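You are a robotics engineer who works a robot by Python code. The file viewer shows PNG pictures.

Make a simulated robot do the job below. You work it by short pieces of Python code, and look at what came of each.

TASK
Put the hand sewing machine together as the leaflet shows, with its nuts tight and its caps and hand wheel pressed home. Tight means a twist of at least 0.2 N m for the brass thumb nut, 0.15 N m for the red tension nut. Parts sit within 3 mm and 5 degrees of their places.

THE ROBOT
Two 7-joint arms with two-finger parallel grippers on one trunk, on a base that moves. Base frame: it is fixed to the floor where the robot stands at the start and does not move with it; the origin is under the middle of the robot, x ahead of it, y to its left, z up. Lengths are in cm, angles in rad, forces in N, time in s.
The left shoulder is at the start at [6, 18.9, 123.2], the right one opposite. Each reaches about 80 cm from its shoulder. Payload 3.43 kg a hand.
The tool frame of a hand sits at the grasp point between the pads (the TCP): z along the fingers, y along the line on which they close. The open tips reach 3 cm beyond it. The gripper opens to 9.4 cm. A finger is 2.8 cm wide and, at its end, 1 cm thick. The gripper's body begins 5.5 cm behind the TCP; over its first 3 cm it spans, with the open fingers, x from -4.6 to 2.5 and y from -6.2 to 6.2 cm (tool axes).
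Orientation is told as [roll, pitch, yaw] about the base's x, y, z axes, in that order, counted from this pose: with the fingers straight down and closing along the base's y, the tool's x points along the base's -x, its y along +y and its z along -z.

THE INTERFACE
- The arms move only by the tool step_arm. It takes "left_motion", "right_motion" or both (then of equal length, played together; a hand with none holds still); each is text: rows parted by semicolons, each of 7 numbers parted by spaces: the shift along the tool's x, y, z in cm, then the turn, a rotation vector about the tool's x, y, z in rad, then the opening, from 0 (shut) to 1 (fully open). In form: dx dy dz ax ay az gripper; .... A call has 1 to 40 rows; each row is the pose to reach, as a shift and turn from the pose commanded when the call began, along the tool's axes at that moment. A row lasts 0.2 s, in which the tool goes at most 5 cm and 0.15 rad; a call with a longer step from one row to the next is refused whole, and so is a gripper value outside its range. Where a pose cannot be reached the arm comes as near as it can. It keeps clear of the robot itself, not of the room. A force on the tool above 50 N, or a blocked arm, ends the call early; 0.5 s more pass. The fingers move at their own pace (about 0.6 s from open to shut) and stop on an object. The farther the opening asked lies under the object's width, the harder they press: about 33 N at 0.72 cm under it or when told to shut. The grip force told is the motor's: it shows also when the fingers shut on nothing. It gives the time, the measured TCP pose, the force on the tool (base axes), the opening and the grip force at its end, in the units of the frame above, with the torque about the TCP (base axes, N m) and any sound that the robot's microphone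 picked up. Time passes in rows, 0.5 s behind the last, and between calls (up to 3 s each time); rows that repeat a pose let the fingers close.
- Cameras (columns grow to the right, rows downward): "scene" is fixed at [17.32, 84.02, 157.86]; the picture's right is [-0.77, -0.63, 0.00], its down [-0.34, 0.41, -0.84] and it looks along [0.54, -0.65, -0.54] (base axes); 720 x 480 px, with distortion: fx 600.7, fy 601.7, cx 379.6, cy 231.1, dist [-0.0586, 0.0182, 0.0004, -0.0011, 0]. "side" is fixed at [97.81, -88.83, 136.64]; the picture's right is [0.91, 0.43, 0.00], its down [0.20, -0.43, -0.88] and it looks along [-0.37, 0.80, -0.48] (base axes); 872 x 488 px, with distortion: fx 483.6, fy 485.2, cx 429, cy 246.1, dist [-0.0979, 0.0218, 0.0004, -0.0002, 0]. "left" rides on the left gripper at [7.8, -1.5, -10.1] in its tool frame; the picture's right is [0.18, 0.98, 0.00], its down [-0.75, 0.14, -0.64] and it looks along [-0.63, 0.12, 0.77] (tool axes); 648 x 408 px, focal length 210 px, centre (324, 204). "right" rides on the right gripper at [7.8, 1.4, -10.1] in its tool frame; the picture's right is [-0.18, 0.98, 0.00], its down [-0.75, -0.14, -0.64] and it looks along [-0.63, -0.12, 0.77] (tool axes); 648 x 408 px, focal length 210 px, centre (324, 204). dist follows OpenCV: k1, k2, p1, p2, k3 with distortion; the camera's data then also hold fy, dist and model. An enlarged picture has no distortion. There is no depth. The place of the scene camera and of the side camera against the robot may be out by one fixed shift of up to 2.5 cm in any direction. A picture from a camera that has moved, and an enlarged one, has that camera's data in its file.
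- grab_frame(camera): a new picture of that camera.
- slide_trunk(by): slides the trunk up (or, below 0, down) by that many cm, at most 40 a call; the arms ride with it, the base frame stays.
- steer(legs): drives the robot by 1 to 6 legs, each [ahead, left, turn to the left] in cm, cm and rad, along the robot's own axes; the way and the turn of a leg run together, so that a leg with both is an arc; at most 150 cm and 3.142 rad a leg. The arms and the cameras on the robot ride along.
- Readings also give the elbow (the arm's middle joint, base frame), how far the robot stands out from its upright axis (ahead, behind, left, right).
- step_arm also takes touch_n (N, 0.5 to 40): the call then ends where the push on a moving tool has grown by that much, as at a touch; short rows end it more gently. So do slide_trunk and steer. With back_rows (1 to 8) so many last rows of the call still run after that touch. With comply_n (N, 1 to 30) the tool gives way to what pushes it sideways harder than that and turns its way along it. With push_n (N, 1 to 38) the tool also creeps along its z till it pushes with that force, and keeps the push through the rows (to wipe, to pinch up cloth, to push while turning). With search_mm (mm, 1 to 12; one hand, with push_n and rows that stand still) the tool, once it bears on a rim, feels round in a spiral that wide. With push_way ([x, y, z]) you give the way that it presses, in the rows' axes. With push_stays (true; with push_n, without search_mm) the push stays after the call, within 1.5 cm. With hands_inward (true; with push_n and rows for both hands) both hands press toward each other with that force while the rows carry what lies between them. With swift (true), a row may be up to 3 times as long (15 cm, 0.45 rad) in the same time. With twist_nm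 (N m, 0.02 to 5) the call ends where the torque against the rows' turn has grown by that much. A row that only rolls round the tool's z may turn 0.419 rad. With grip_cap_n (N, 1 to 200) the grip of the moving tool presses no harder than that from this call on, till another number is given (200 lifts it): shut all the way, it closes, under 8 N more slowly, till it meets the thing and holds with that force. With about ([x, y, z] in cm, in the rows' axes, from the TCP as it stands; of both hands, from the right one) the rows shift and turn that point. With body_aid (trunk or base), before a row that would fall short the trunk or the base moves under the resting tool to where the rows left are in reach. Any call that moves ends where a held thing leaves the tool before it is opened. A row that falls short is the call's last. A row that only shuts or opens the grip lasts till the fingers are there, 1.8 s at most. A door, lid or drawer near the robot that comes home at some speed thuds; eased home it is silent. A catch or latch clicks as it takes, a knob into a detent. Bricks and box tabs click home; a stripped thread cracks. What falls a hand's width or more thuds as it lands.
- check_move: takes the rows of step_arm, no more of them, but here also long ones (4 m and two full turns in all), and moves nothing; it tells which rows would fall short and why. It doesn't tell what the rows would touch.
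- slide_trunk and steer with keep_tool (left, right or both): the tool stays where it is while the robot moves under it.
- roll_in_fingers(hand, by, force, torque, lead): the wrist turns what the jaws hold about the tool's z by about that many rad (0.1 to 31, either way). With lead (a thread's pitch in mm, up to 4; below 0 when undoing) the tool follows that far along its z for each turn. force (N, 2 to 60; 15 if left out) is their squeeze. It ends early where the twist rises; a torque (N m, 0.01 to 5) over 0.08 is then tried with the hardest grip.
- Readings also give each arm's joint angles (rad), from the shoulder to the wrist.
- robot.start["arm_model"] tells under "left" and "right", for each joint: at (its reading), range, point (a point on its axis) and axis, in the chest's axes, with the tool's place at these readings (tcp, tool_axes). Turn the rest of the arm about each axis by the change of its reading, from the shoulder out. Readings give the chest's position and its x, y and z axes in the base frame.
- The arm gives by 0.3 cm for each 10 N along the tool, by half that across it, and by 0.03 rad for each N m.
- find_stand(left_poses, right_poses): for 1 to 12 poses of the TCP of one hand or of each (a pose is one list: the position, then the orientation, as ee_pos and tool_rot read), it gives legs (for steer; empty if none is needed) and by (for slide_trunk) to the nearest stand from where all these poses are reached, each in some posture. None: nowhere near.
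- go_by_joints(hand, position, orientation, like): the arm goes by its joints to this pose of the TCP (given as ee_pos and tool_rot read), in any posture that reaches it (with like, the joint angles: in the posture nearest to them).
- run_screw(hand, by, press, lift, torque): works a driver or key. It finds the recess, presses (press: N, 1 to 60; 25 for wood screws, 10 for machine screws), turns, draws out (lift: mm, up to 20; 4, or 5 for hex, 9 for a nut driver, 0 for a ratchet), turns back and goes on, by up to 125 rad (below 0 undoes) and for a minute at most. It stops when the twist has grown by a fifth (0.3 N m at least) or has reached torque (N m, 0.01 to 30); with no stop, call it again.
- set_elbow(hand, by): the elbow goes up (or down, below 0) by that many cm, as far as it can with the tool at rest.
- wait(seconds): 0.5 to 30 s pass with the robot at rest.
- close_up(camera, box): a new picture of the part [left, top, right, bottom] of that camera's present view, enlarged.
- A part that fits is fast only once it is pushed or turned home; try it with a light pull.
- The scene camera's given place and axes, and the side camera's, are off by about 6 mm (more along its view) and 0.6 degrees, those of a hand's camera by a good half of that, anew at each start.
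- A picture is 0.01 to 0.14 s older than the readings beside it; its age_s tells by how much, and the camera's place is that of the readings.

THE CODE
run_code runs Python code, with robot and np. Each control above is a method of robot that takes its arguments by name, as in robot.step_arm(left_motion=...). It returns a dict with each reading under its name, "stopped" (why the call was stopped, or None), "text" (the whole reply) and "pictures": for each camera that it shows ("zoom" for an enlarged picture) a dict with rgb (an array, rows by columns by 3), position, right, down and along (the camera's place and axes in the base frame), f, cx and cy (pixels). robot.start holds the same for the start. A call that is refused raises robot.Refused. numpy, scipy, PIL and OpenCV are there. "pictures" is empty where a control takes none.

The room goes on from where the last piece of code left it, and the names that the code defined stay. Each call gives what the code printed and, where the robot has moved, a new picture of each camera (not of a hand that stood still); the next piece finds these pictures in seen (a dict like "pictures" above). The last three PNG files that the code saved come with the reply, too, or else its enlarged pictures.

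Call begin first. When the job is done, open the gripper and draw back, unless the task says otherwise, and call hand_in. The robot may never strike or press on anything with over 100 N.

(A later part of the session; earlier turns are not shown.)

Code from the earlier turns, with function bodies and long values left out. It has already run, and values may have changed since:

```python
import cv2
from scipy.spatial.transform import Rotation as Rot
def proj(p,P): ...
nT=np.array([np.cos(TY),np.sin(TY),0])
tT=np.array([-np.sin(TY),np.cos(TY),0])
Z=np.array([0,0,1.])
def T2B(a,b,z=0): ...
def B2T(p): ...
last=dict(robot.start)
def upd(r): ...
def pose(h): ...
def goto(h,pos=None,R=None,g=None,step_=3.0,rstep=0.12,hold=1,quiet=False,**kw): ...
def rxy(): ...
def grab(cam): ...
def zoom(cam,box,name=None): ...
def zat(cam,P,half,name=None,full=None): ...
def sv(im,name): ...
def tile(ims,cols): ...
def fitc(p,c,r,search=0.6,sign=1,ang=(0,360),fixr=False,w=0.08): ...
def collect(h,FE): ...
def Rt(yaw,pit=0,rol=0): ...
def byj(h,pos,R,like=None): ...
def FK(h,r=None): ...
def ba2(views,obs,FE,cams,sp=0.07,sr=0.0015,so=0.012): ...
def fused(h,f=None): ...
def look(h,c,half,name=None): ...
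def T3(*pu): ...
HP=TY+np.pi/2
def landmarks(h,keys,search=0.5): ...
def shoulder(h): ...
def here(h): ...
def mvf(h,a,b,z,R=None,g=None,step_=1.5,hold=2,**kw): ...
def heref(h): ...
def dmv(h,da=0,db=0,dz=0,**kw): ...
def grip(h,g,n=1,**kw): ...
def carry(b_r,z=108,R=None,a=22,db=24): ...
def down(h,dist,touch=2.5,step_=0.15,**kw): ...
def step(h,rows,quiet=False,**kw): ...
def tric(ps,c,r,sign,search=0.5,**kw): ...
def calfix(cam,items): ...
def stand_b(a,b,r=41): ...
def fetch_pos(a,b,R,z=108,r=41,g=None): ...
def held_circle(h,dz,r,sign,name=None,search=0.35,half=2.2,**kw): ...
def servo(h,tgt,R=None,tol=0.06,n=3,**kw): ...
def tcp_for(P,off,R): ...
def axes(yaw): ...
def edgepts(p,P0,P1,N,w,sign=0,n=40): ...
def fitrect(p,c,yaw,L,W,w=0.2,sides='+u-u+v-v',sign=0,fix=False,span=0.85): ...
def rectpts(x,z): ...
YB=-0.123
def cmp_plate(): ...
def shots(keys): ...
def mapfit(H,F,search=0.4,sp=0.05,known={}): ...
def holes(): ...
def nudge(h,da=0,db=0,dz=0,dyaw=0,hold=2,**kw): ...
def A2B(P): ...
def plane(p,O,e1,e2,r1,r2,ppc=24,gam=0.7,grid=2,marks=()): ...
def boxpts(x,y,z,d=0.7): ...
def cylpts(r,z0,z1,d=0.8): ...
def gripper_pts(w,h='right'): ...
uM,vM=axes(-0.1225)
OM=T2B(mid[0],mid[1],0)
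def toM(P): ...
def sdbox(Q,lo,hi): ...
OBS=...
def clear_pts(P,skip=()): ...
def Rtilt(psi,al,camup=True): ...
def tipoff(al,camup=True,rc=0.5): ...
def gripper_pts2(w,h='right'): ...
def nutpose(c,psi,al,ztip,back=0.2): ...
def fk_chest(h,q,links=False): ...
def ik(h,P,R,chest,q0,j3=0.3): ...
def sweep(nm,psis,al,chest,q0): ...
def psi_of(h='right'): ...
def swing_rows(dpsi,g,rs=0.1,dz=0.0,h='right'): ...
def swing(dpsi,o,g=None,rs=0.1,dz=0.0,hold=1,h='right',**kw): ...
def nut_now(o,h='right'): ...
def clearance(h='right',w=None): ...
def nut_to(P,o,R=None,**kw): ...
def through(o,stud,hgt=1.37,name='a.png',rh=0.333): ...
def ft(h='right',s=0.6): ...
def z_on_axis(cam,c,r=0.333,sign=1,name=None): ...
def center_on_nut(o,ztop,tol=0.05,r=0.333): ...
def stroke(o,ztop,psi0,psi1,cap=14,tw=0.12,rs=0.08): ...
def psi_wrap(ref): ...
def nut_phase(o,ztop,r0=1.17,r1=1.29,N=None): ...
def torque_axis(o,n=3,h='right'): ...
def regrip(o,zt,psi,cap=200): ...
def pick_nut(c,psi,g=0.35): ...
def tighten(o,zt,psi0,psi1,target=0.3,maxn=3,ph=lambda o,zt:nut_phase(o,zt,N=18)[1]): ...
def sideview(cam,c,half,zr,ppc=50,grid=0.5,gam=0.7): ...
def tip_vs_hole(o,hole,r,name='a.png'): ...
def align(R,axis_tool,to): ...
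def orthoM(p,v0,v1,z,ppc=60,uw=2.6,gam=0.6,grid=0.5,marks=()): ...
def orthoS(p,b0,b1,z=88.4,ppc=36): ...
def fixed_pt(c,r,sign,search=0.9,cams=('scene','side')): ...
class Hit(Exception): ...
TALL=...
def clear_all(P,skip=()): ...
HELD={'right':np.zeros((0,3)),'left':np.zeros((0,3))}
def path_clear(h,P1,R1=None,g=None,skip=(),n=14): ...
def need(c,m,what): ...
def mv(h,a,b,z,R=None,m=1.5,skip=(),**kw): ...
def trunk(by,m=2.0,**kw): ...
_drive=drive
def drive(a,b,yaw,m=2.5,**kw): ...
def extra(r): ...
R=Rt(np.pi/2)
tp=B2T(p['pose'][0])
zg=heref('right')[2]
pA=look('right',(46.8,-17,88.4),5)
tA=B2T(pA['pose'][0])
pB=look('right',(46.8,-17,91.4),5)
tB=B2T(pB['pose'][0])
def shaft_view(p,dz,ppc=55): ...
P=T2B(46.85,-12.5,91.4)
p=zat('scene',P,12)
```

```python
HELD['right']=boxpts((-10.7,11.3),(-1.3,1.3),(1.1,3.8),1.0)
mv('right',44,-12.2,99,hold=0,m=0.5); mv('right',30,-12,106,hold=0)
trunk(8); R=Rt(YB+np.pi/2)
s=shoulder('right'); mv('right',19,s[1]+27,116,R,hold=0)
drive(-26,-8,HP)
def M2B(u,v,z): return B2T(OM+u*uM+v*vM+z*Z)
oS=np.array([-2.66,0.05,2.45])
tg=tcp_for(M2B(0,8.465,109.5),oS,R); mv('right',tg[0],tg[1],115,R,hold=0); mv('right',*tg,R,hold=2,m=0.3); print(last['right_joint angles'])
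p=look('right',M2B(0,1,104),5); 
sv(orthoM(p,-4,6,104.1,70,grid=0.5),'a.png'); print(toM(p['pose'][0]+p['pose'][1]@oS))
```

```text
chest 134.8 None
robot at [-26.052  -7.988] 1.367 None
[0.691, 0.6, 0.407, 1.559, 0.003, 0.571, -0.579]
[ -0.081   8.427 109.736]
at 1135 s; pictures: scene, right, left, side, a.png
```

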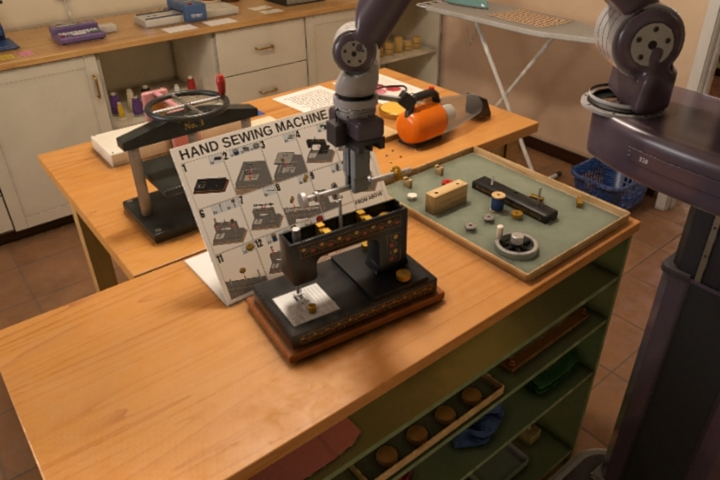

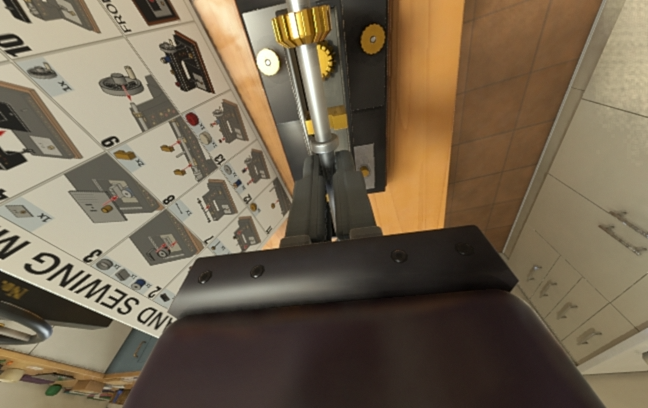

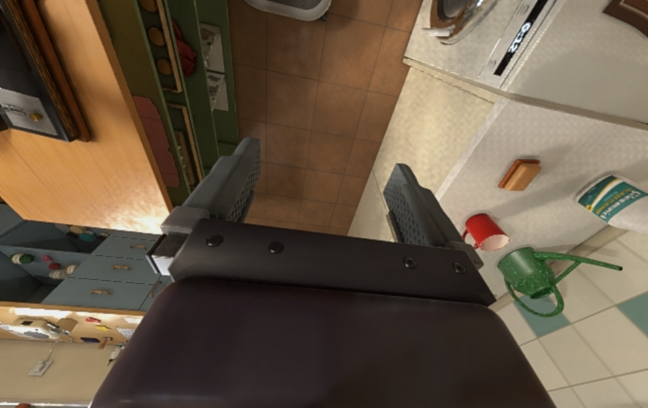

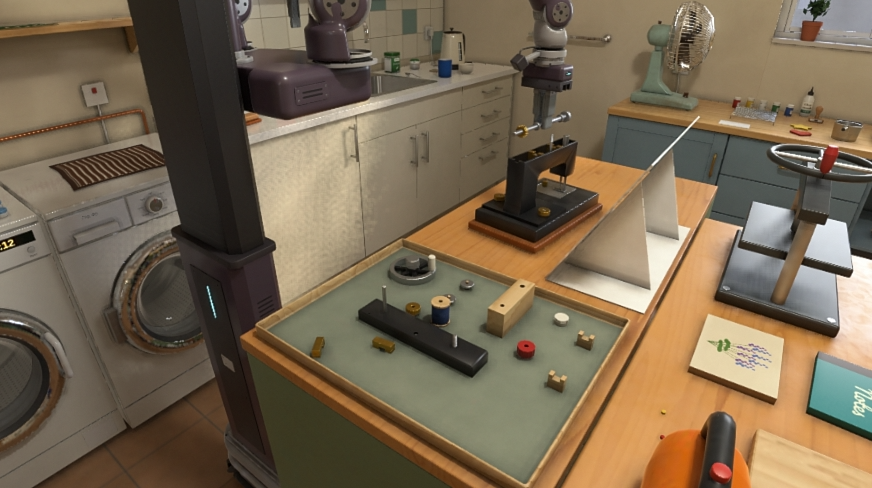

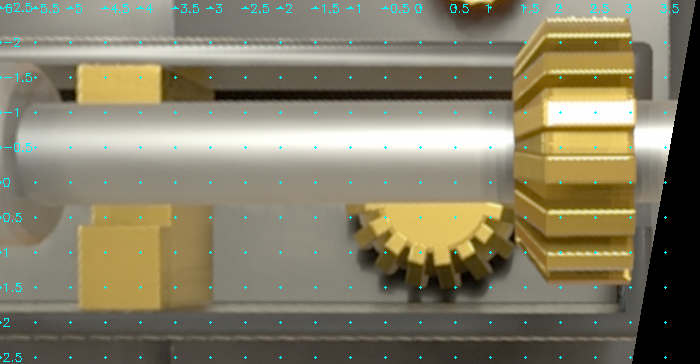

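```python
import inspect
r=robot.wait(seconds=0.5)
print(r['text'])
```

```text
time_s: 1135.9
left_ee_pos: [10.2, 21.72, 130.23]
left_tool_rot: [0.001, -0.003, 1.364]
left_ft_force: [-0.2, 0.3, 0.2]
left_mean force: [0.31, -0.37, -0.09]
left_moment: [0.01, 0.03, 0.02]
left_gripper_width: 9.42
left_grip_force: 0.0
left_joint angles: [0.051, -0.169, 0.283, 2.168, 0.0, 0.859, -0.054]
left_elbow: [6.81, -0.82, 165.67]
right_ee_pos: [76.07, 15.35, 112.16]
right_tool_rot: [-0.001, -0.004, 1.255]
right_ft_force: [-0.1, 0.8, -1.5]
right_mean force: [0.03, -0.13, -1.91]
right_moment: [0.01, -0.01, 0.02]
right_gripper_width: 0.93
right_grip_force: 33.3
right_joint angles: [0.691, 0.6, 0.407, 1.557, 0.003, 0.571, -0.579]
right_elbow: [62.39, 4.15, 153.27]
trunk travel left (down, up): [-91.9, 7.1]
robot x, y, heading: [23.6, -12.95, 1.366]
stands out: [43.9, 24.7, 26.3, 51.0]
chest position: [23.65, -13.11, 134.78]
chest axes: [[0.2024, 0.9793, -0.0005], [-0.9793, 0.2024, 0.0005], [0.0006, 0.0004, 1.0]]
stops so far: 1, the hardest at 58 N
at 1136 s; pictures: scene, side
```

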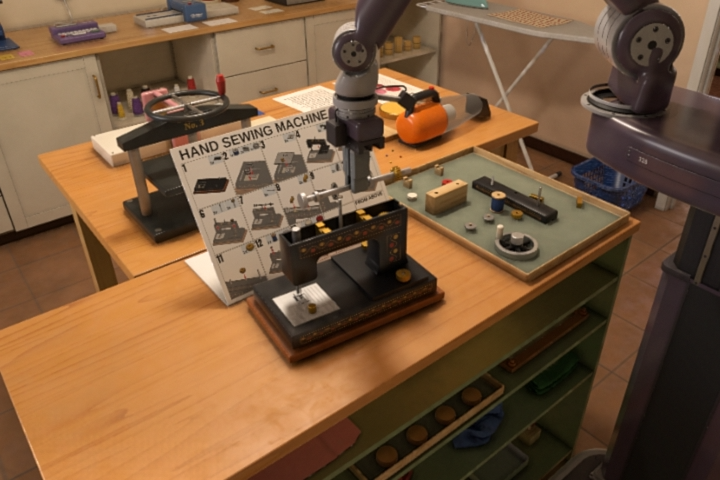

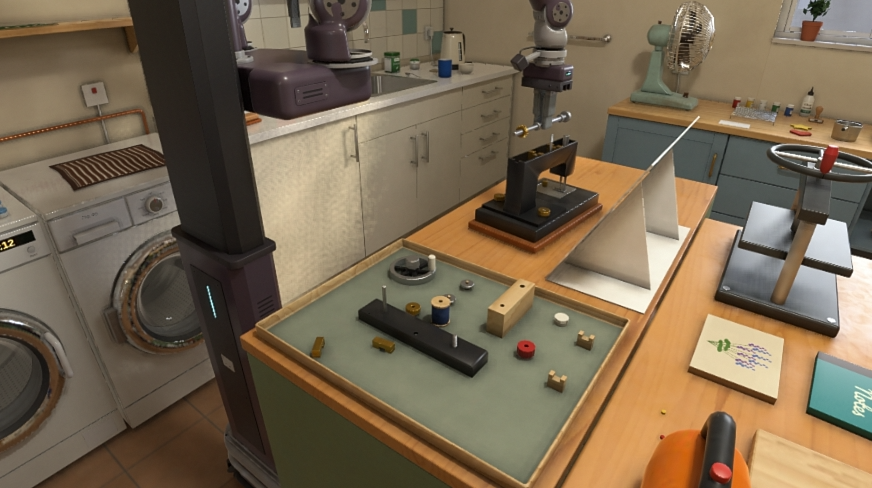

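```python
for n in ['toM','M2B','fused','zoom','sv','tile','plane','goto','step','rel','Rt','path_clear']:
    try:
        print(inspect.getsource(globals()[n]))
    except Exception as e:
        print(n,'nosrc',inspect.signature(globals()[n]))
pf,R,_=fused('right')
print(toM(pf+R@np.array(oS)))
f=grab('right')
from PIL import Image
Image.fromarray(f['rgb']).resize((1296,816),Image.LANCZOS).save('a.png')
p=zat('scene',M2B(0,8,106),13,'b')
p=zat('side',M2B(0,8,106),10,'c')
```

```text
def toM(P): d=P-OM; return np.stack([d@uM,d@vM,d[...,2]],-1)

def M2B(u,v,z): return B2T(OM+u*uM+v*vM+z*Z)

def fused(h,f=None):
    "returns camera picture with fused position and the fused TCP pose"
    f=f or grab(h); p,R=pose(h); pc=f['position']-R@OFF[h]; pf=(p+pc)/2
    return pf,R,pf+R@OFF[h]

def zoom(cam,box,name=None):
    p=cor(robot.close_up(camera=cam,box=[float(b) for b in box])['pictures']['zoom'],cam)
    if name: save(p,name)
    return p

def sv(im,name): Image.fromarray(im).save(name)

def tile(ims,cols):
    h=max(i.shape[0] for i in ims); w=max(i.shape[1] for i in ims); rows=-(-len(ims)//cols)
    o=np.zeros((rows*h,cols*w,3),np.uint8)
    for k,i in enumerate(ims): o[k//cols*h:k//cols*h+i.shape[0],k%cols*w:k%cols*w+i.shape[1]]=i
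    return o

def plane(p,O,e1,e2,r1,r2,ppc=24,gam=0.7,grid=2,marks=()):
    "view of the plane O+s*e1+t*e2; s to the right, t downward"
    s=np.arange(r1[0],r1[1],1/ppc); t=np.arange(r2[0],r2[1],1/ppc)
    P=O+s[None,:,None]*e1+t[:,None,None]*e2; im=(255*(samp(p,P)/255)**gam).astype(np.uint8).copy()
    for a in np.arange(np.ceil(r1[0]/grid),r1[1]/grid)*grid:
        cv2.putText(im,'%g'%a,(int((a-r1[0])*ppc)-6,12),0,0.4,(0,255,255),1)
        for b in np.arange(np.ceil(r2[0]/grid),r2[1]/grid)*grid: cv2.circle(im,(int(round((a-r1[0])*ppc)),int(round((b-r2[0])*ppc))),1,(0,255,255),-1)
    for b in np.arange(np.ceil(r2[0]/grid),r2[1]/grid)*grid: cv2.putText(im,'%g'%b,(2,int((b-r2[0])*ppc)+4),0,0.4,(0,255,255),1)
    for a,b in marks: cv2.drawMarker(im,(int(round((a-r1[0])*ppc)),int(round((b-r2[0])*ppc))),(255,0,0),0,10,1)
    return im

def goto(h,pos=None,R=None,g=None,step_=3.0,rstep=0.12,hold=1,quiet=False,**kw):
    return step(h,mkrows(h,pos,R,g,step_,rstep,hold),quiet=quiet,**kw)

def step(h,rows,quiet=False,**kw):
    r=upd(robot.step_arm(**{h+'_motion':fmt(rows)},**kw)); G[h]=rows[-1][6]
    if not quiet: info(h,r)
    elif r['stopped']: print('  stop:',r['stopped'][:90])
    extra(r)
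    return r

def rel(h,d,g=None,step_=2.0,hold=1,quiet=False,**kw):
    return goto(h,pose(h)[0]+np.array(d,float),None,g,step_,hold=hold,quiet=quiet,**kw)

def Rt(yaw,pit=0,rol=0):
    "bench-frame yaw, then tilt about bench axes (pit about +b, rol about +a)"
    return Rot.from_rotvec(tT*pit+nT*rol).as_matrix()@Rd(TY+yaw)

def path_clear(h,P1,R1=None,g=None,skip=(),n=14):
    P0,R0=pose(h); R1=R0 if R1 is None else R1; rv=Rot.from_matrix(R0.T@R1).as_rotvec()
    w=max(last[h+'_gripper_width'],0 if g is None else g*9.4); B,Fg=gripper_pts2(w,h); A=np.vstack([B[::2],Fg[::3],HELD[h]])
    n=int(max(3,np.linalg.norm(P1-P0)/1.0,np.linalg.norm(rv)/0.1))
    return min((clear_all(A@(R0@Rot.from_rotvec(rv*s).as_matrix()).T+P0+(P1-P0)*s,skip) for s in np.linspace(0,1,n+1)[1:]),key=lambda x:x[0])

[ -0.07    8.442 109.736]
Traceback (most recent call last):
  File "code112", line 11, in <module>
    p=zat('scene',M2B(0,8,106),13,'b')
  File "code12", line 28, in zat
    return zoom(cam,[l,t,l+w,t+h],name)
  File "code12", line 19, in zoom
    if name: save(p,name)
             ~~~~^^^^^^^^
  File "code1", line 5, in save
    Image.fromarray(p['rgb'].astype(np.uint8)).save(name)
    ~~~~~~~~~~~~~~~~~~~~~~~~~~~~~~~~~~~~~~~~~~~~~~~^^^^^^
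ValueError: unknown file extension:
at 1136 s; pictures: a.png
```

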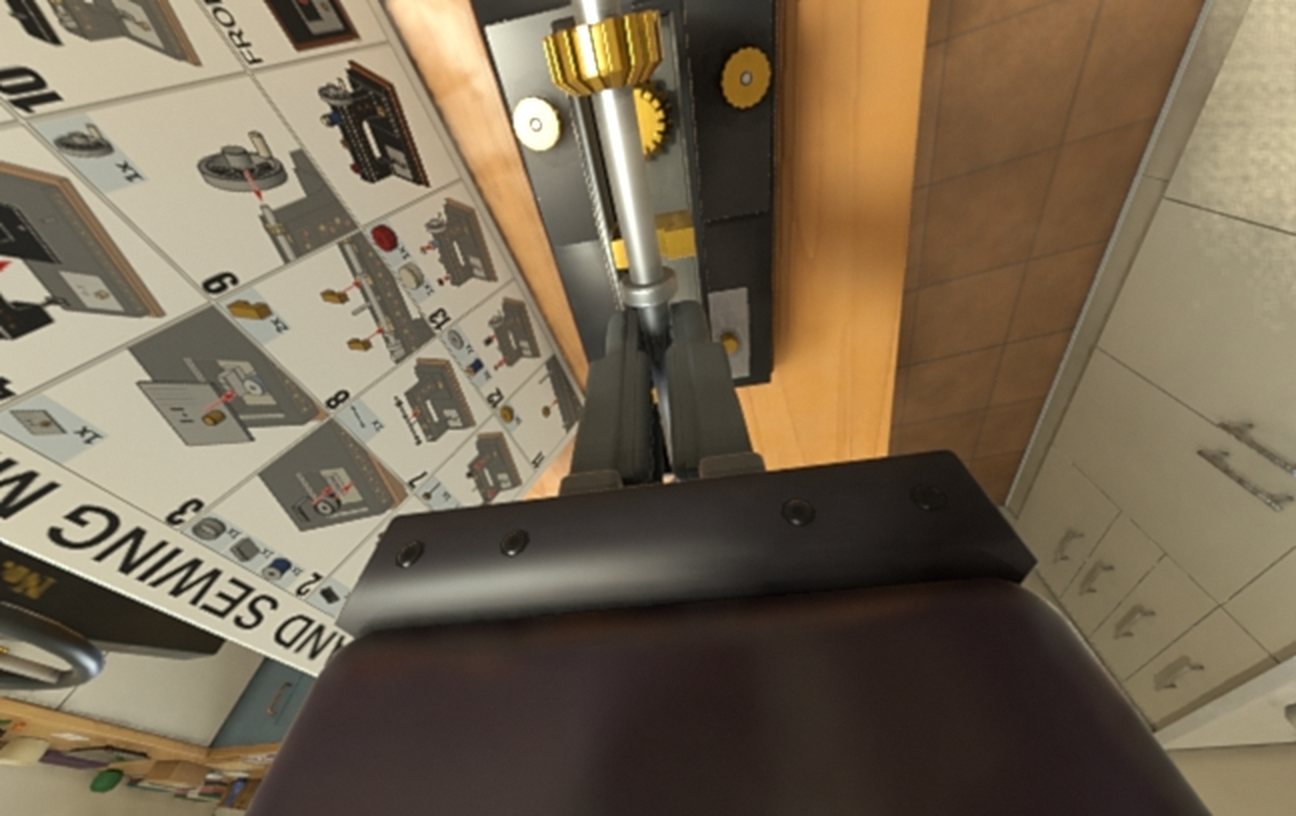

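```python
def MB(u,v,z): return OM+u*uM+v*vM+z*Z
p=zat('scene',MB(0,8,106),12,'b.png')
p=zat('side',MB(0,8,106),9,'c.png')
```

```text
at 1136 s; pictures: b.png, c.png
```

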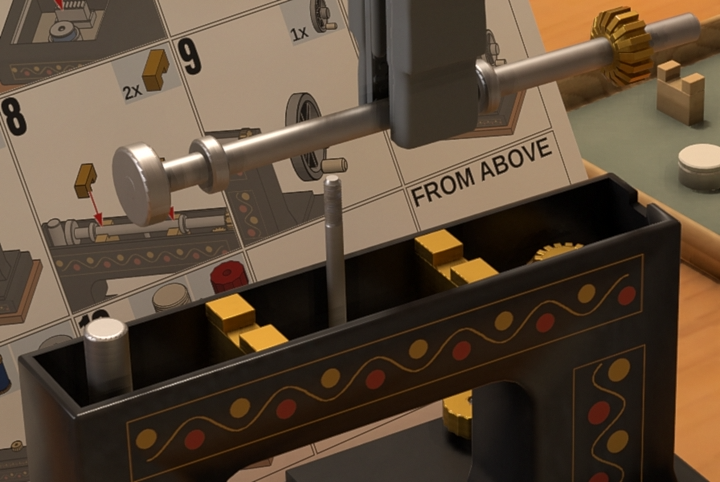

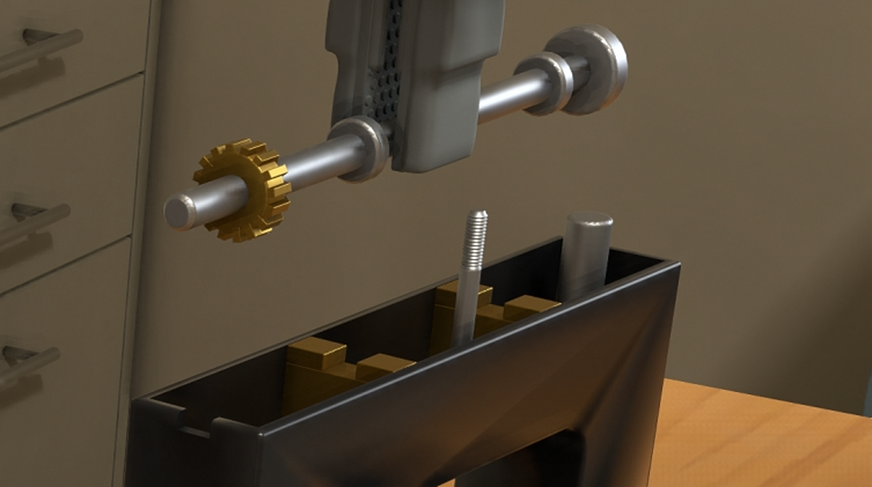

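```python
def shaftM():
    pf,R,_=fused('right'); return toM(pf+R@np.array(oS))
r=down('right',3.3,touch=3,step_=0.2)
print(shaftM())
p=zat('scene',MB(0,8,105),11,'b.png')
p=zat('side',MB(0,6,105),8,'c.png')
p=look('right',M2B(0,1,105),5,'a.png')
```

```text
at [ 19.812  30.074 108.895] F [-0.2, 0.4, -2.4] free
[ -0.01    8.466 106.456]
at 1140 s; pictures: scene, right, side, b.png, c.png, a.png
```

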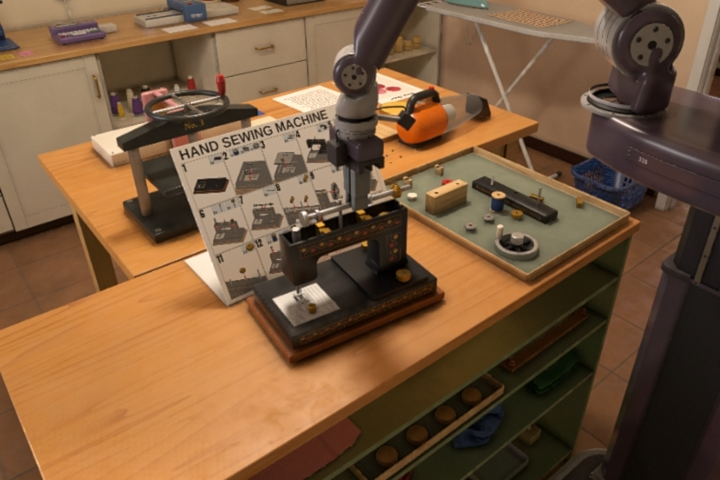

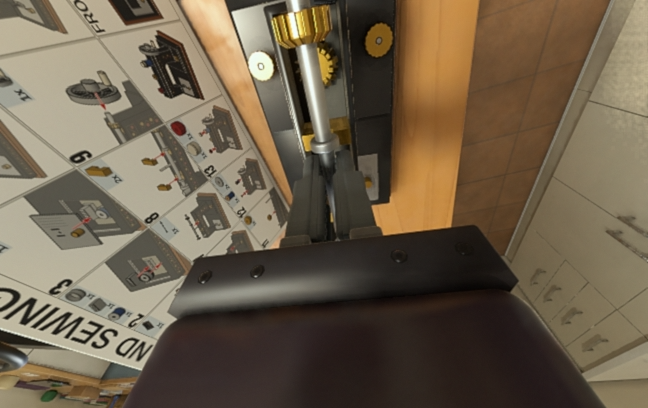

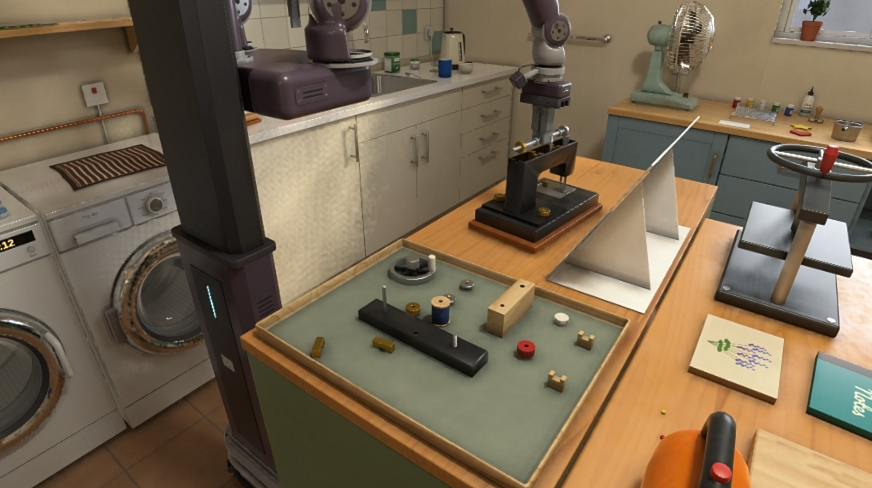

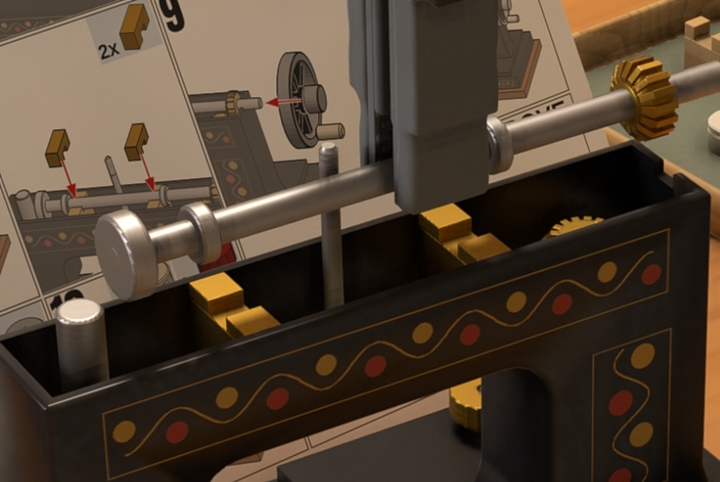

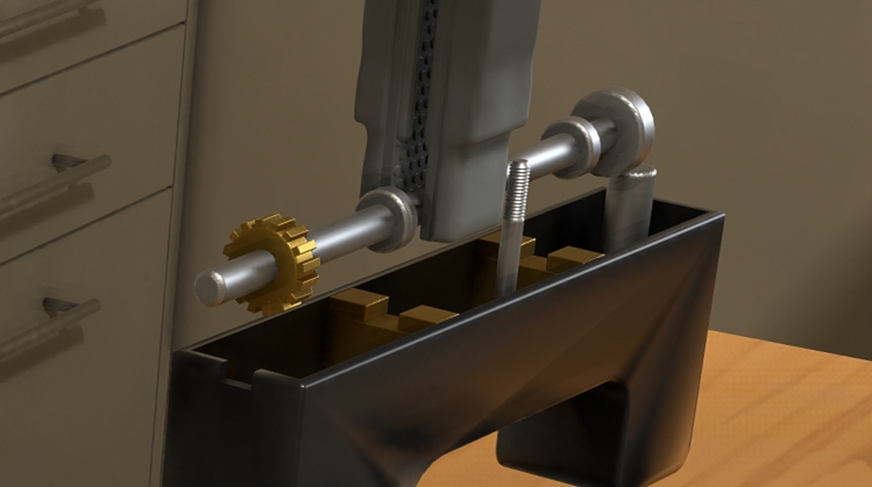

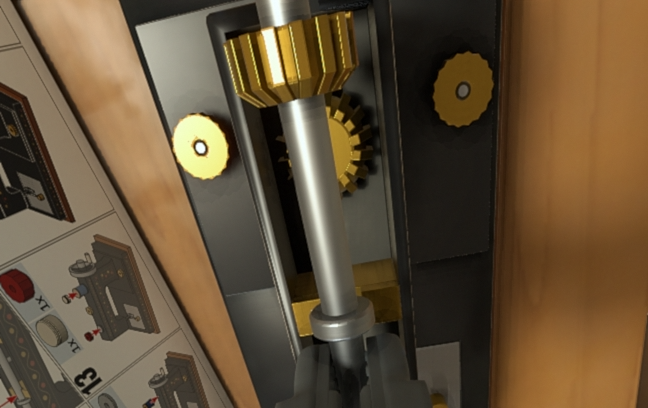

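```python
def drawM(p,polys,scale=2,gam=0.7):
    im=(255*(p['rgb']/255.)**gam).astype(np.uint8); im=cv2.resize(im,None,fx=scale,fy=scale,interpolation=cv2.INTER_CUBIC)
    for pts,col in polys:
        P=np.array([MB(*q) for q in pts]); uv=(proj(p,P)+0.5)*scale-0.5
        cv2.polylines(im,[np.round(uv*16).astype(np.int32)],False,col,1,cv2.LINE_AA,4)
    return im
def ringV(u,v,z,r): return [(u+r*np.cos(t),v,z+r*np.sin(t)) for t in np.linspace(0,2*np.pi,49)]
def ringZ(u,v,z,r): return [(u+r*np.cos(t),v+r*np.sin(t),z) for t in np.linspace(0,2*np.pi,49)]
def rectZ(u0,u1,v0,v1,z): return [(u0,v0,z),(u1,v0,z),(u1,v1,z),(u0,v1,z),(u0,v0,z)]
def shaftpolys(s):
    C=(255,0,255); out=[]
    for dv in (-4.725,4.725,-5.225,5.225): out.append((ringV(s[0],s[1]+dv,s[2],0.9),C))
    out.append((ringV(s[0],s[1]-13.8,s[2],0.5),C))
    out.append((ringV(s[0],s[1]-11.25,s[2],1.35),C))
    out.append((ringV(s[0],s[1]+7.95,s[2],1.25),C))
    return out
def brgpolys():
    C=(0,255,0); out=[]
    for v0,v1 in ((3.85,5.03),(11.9,13.08)):
        for u0,u1 in ((0.55,1.72),(-1.72,-0.55)): out.append((rectZ(u0,u1,v0,v1,104.1),C))
    out.append((rectZ(-1.72,1.72,-2.9,19.0,104.1),(0,255,255)))
    return out
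s=shaftM()
ims=[]
for cam,c,h in (('scene',(0,13,105),4.5),('scene',(0,1,105),5.5),('side',(0,3,105),5)):
    p=zat(cam,MB(*c),h); ims.append(drawM(p,shaftpolys(s)+brgpolys(),1.7))
sv(ims[0],'a.png'); sv(ims[1],'b.png'); sv(ims[2],'c.png')
```

```text
at 1140 s; pictures: a.png, b.png, c.png
```

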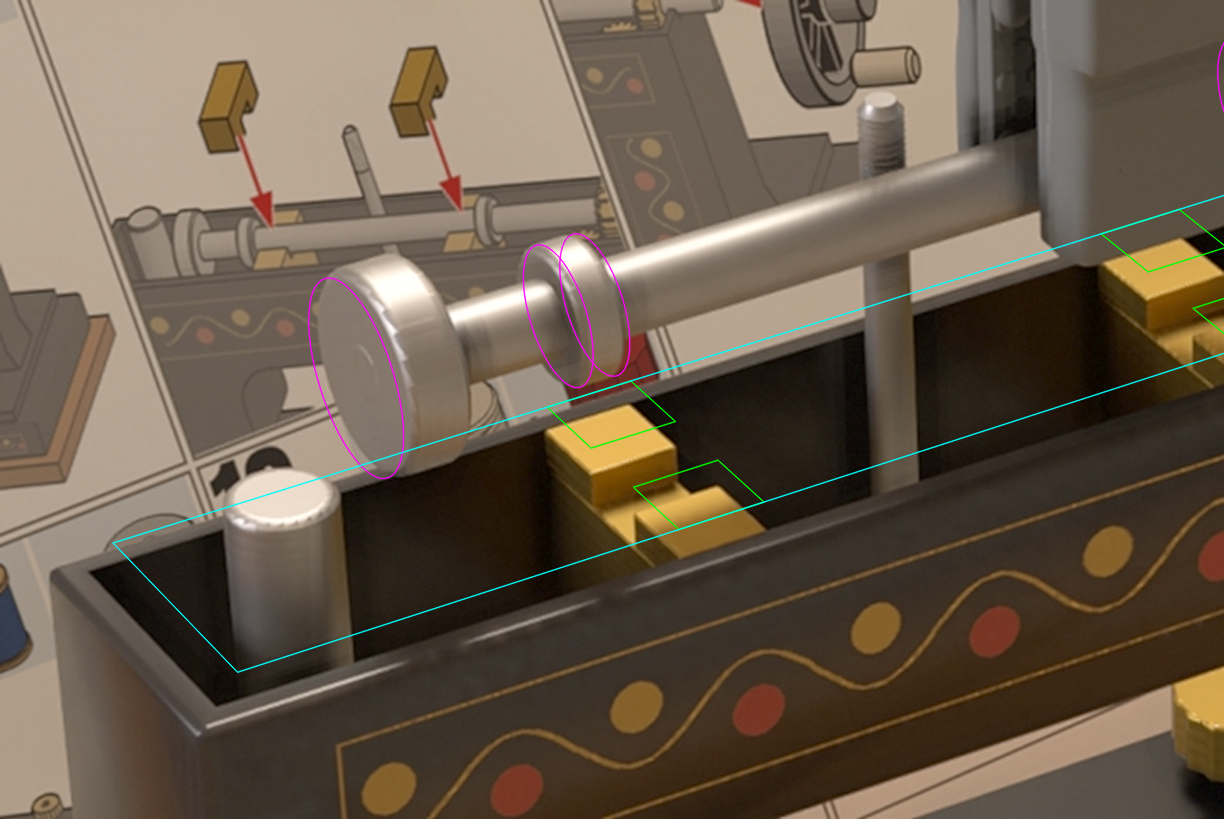

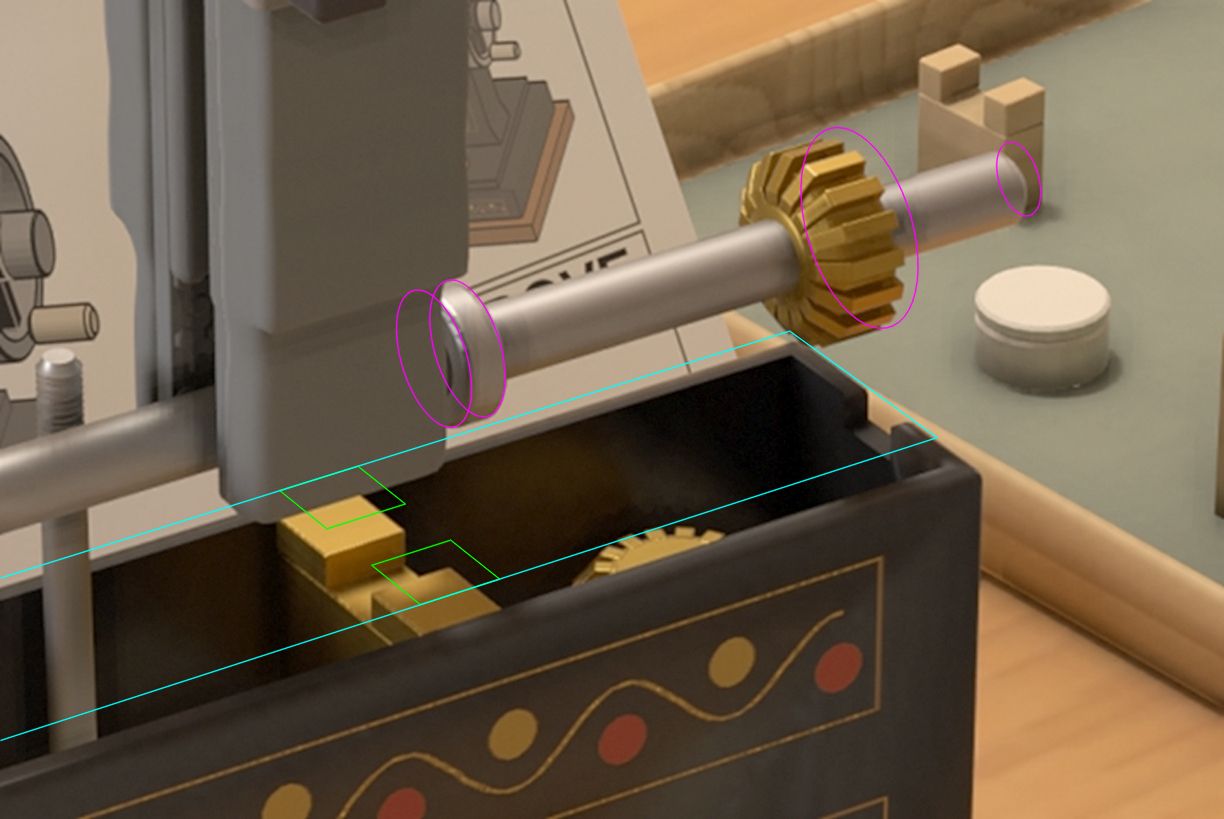

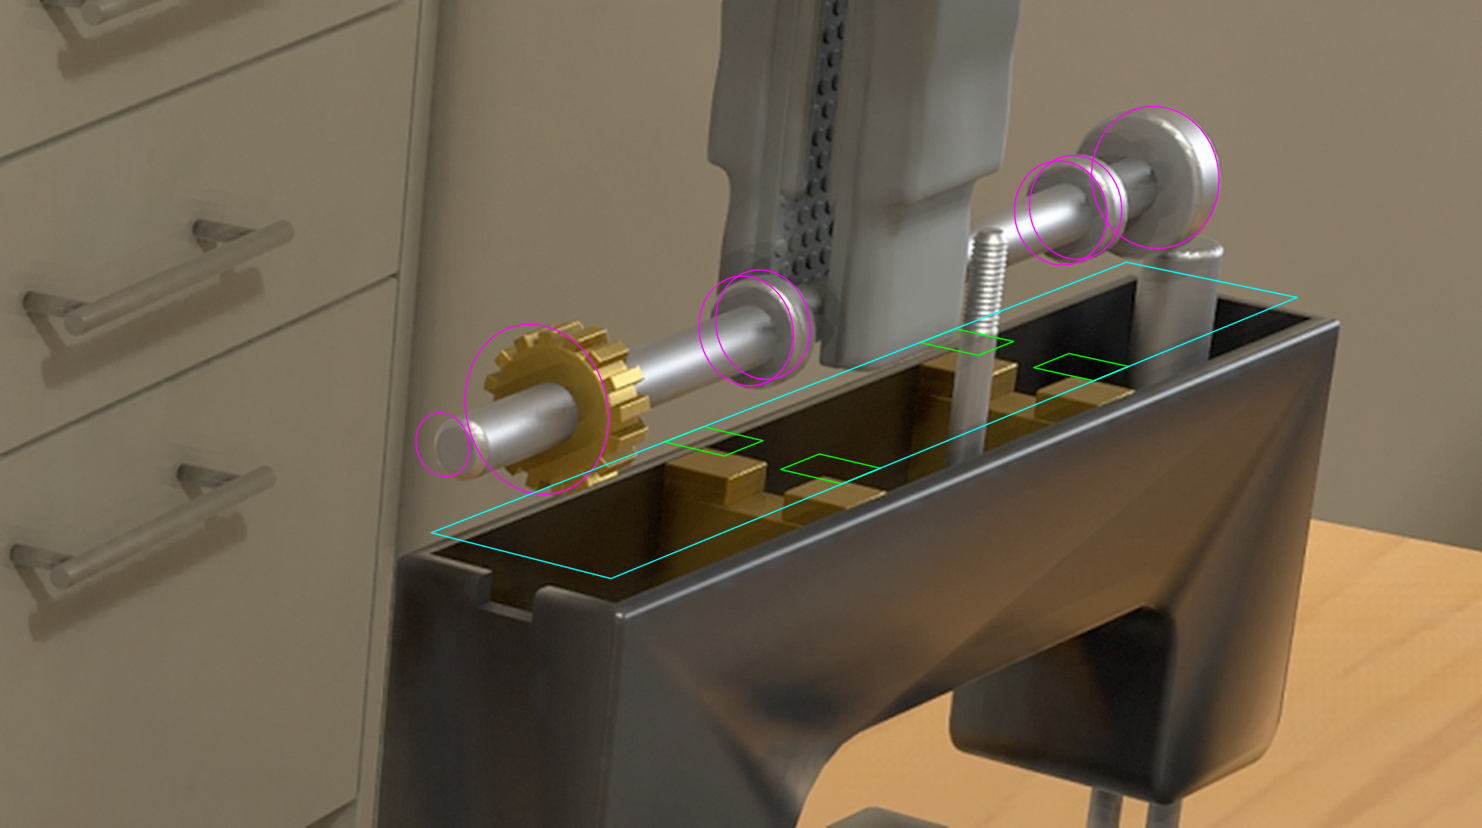

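```python
ZR=103.68
def brgpolys(z=None):
    z=z or ZR
    C=(0,255,0); out=[]
    for v0,v1 in ((3.85,5.03),(11.9,13.08)):
        for u0,u1 in ((0.55,1.72),(-1.72,-0.55)): out.append((rectZ(u0,u1,v0,v1,z),C))
    out.append((rectZ(-1.72,1.72,-2.9,19.3,z),(0,255,255)))
    return out
ims=[]
for cam,c,h in (('scene',(0,13,105),4.5),('scene',(0,1,105),5.5),('side',(0,3,105),5)):
    p=zat(cam,MB(*c),h); ims.append(drawM(p,shaftpolys(s)+brgpolys(),1.7))
sv(ims[0],'a.png'); sv(ims[1],'b.png'); sv(ims[2],'c.png')
```

```text
at 1140 s; pictures: a.png, b.png, c.png
```

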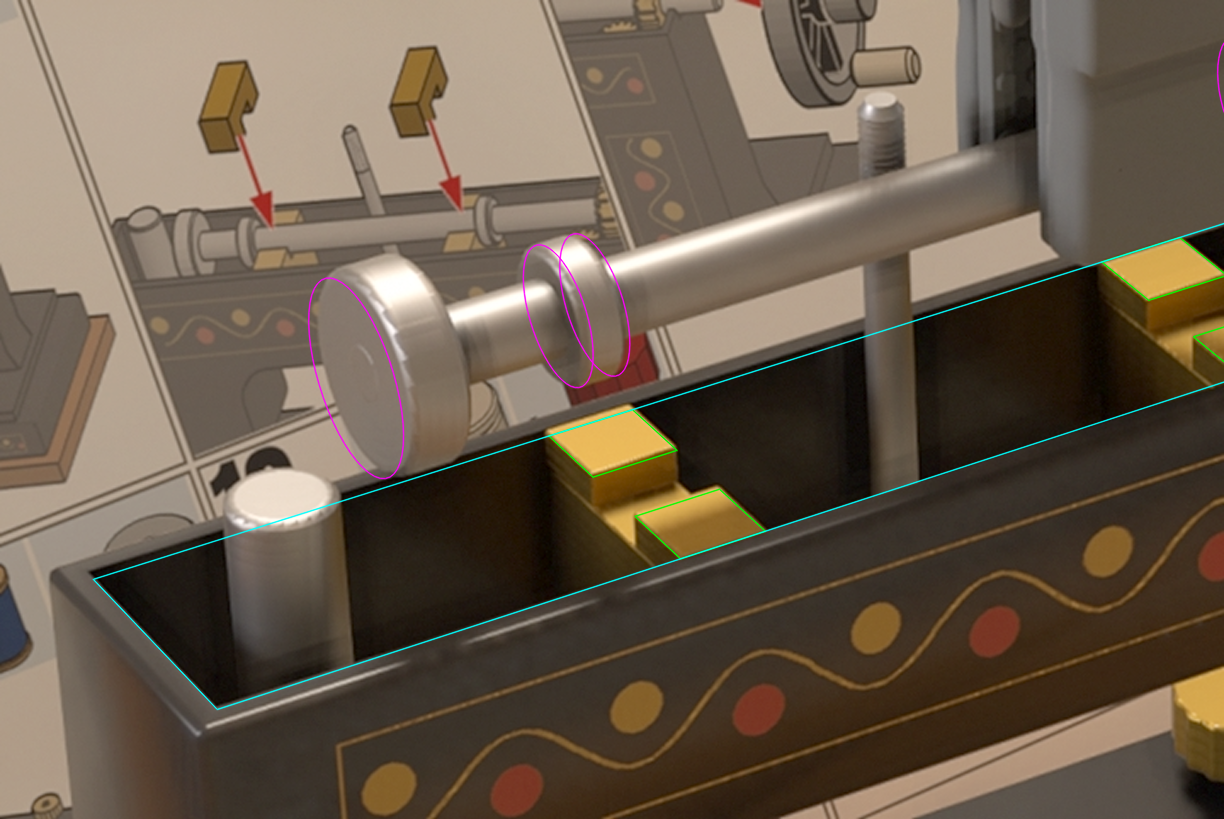

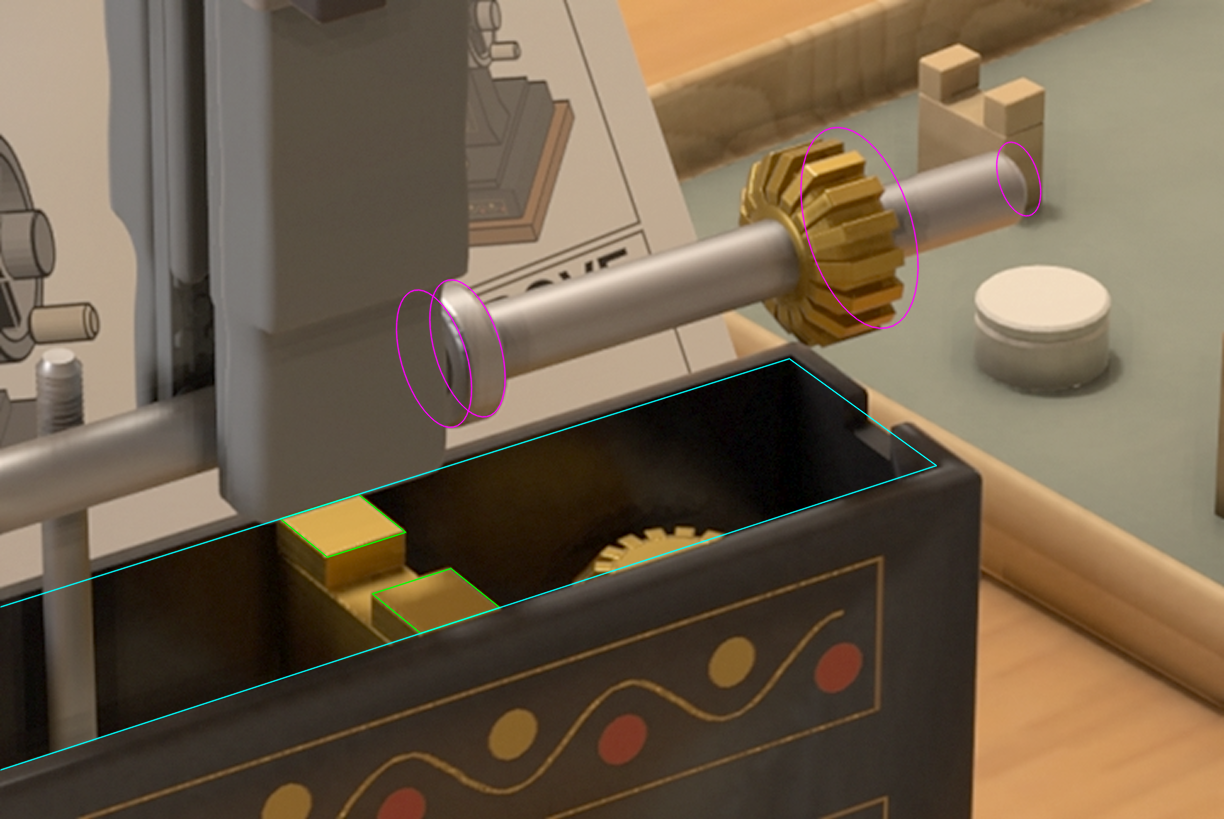

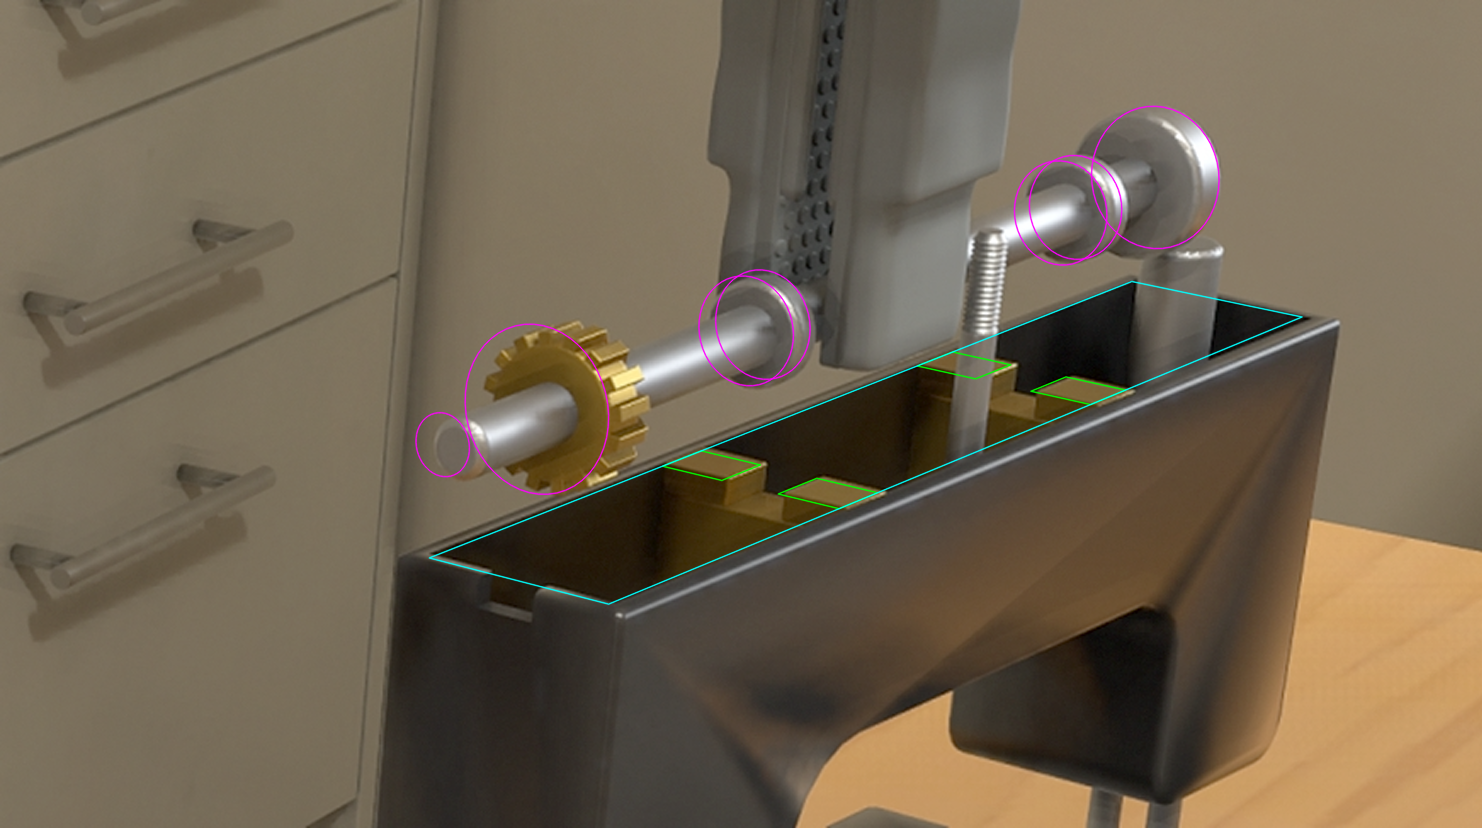

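```python
r=down('right',1.4,touch=3,step_=0.15)
print(shaftM())
if not r['stopped']:
    r=down('right',1.2,touch=2.5,step_=0.06)
s=shaftM(); print(s); print(robot.wait(seconds=0.6)['text'][300:520])
ims=[]
for cam,c,h in (('scene',(0,13,104),4.5),('scene',(0,1,104),5.5),('side',(0,3,104),5)):
    p=zat(cam,MB(*c),h); ims.append(drawM(p,shaftpolys(s)[:4],1.4))
sv(ims[0],'a.png'); sv(ims[1],'b.png'); sv(ims[2],'c.png')
```

```text
at [ 19.848  30.096 107.32 ] F [-0.9, 0.4, -1.8] free
[  0.024   8.493 104.881]
  stop: stopped in row 11 (right hand): the force on the tool changed by as much as was asked; the
at [ 19.736  30.094 106.875] F [1.0, -0.2, -1.0] touched
[ -0.087   8.478 104.436]
054]
left_elbow: [6.81, -0.82, 165.67]
right_ee_pos: [76.15, 15.35, 106.9]
right_tool_rot: [-0.001, -0.004, 1.255]
right_ft_force: [0.5, -0.2, -1.8]
right_mean force: [0.99, -0.45, -1.52]
right_moment: [-0.01, 0.0, 0.02]
at 1146 s; pictures: scene, right, side, a.png, b.png, c.png
```

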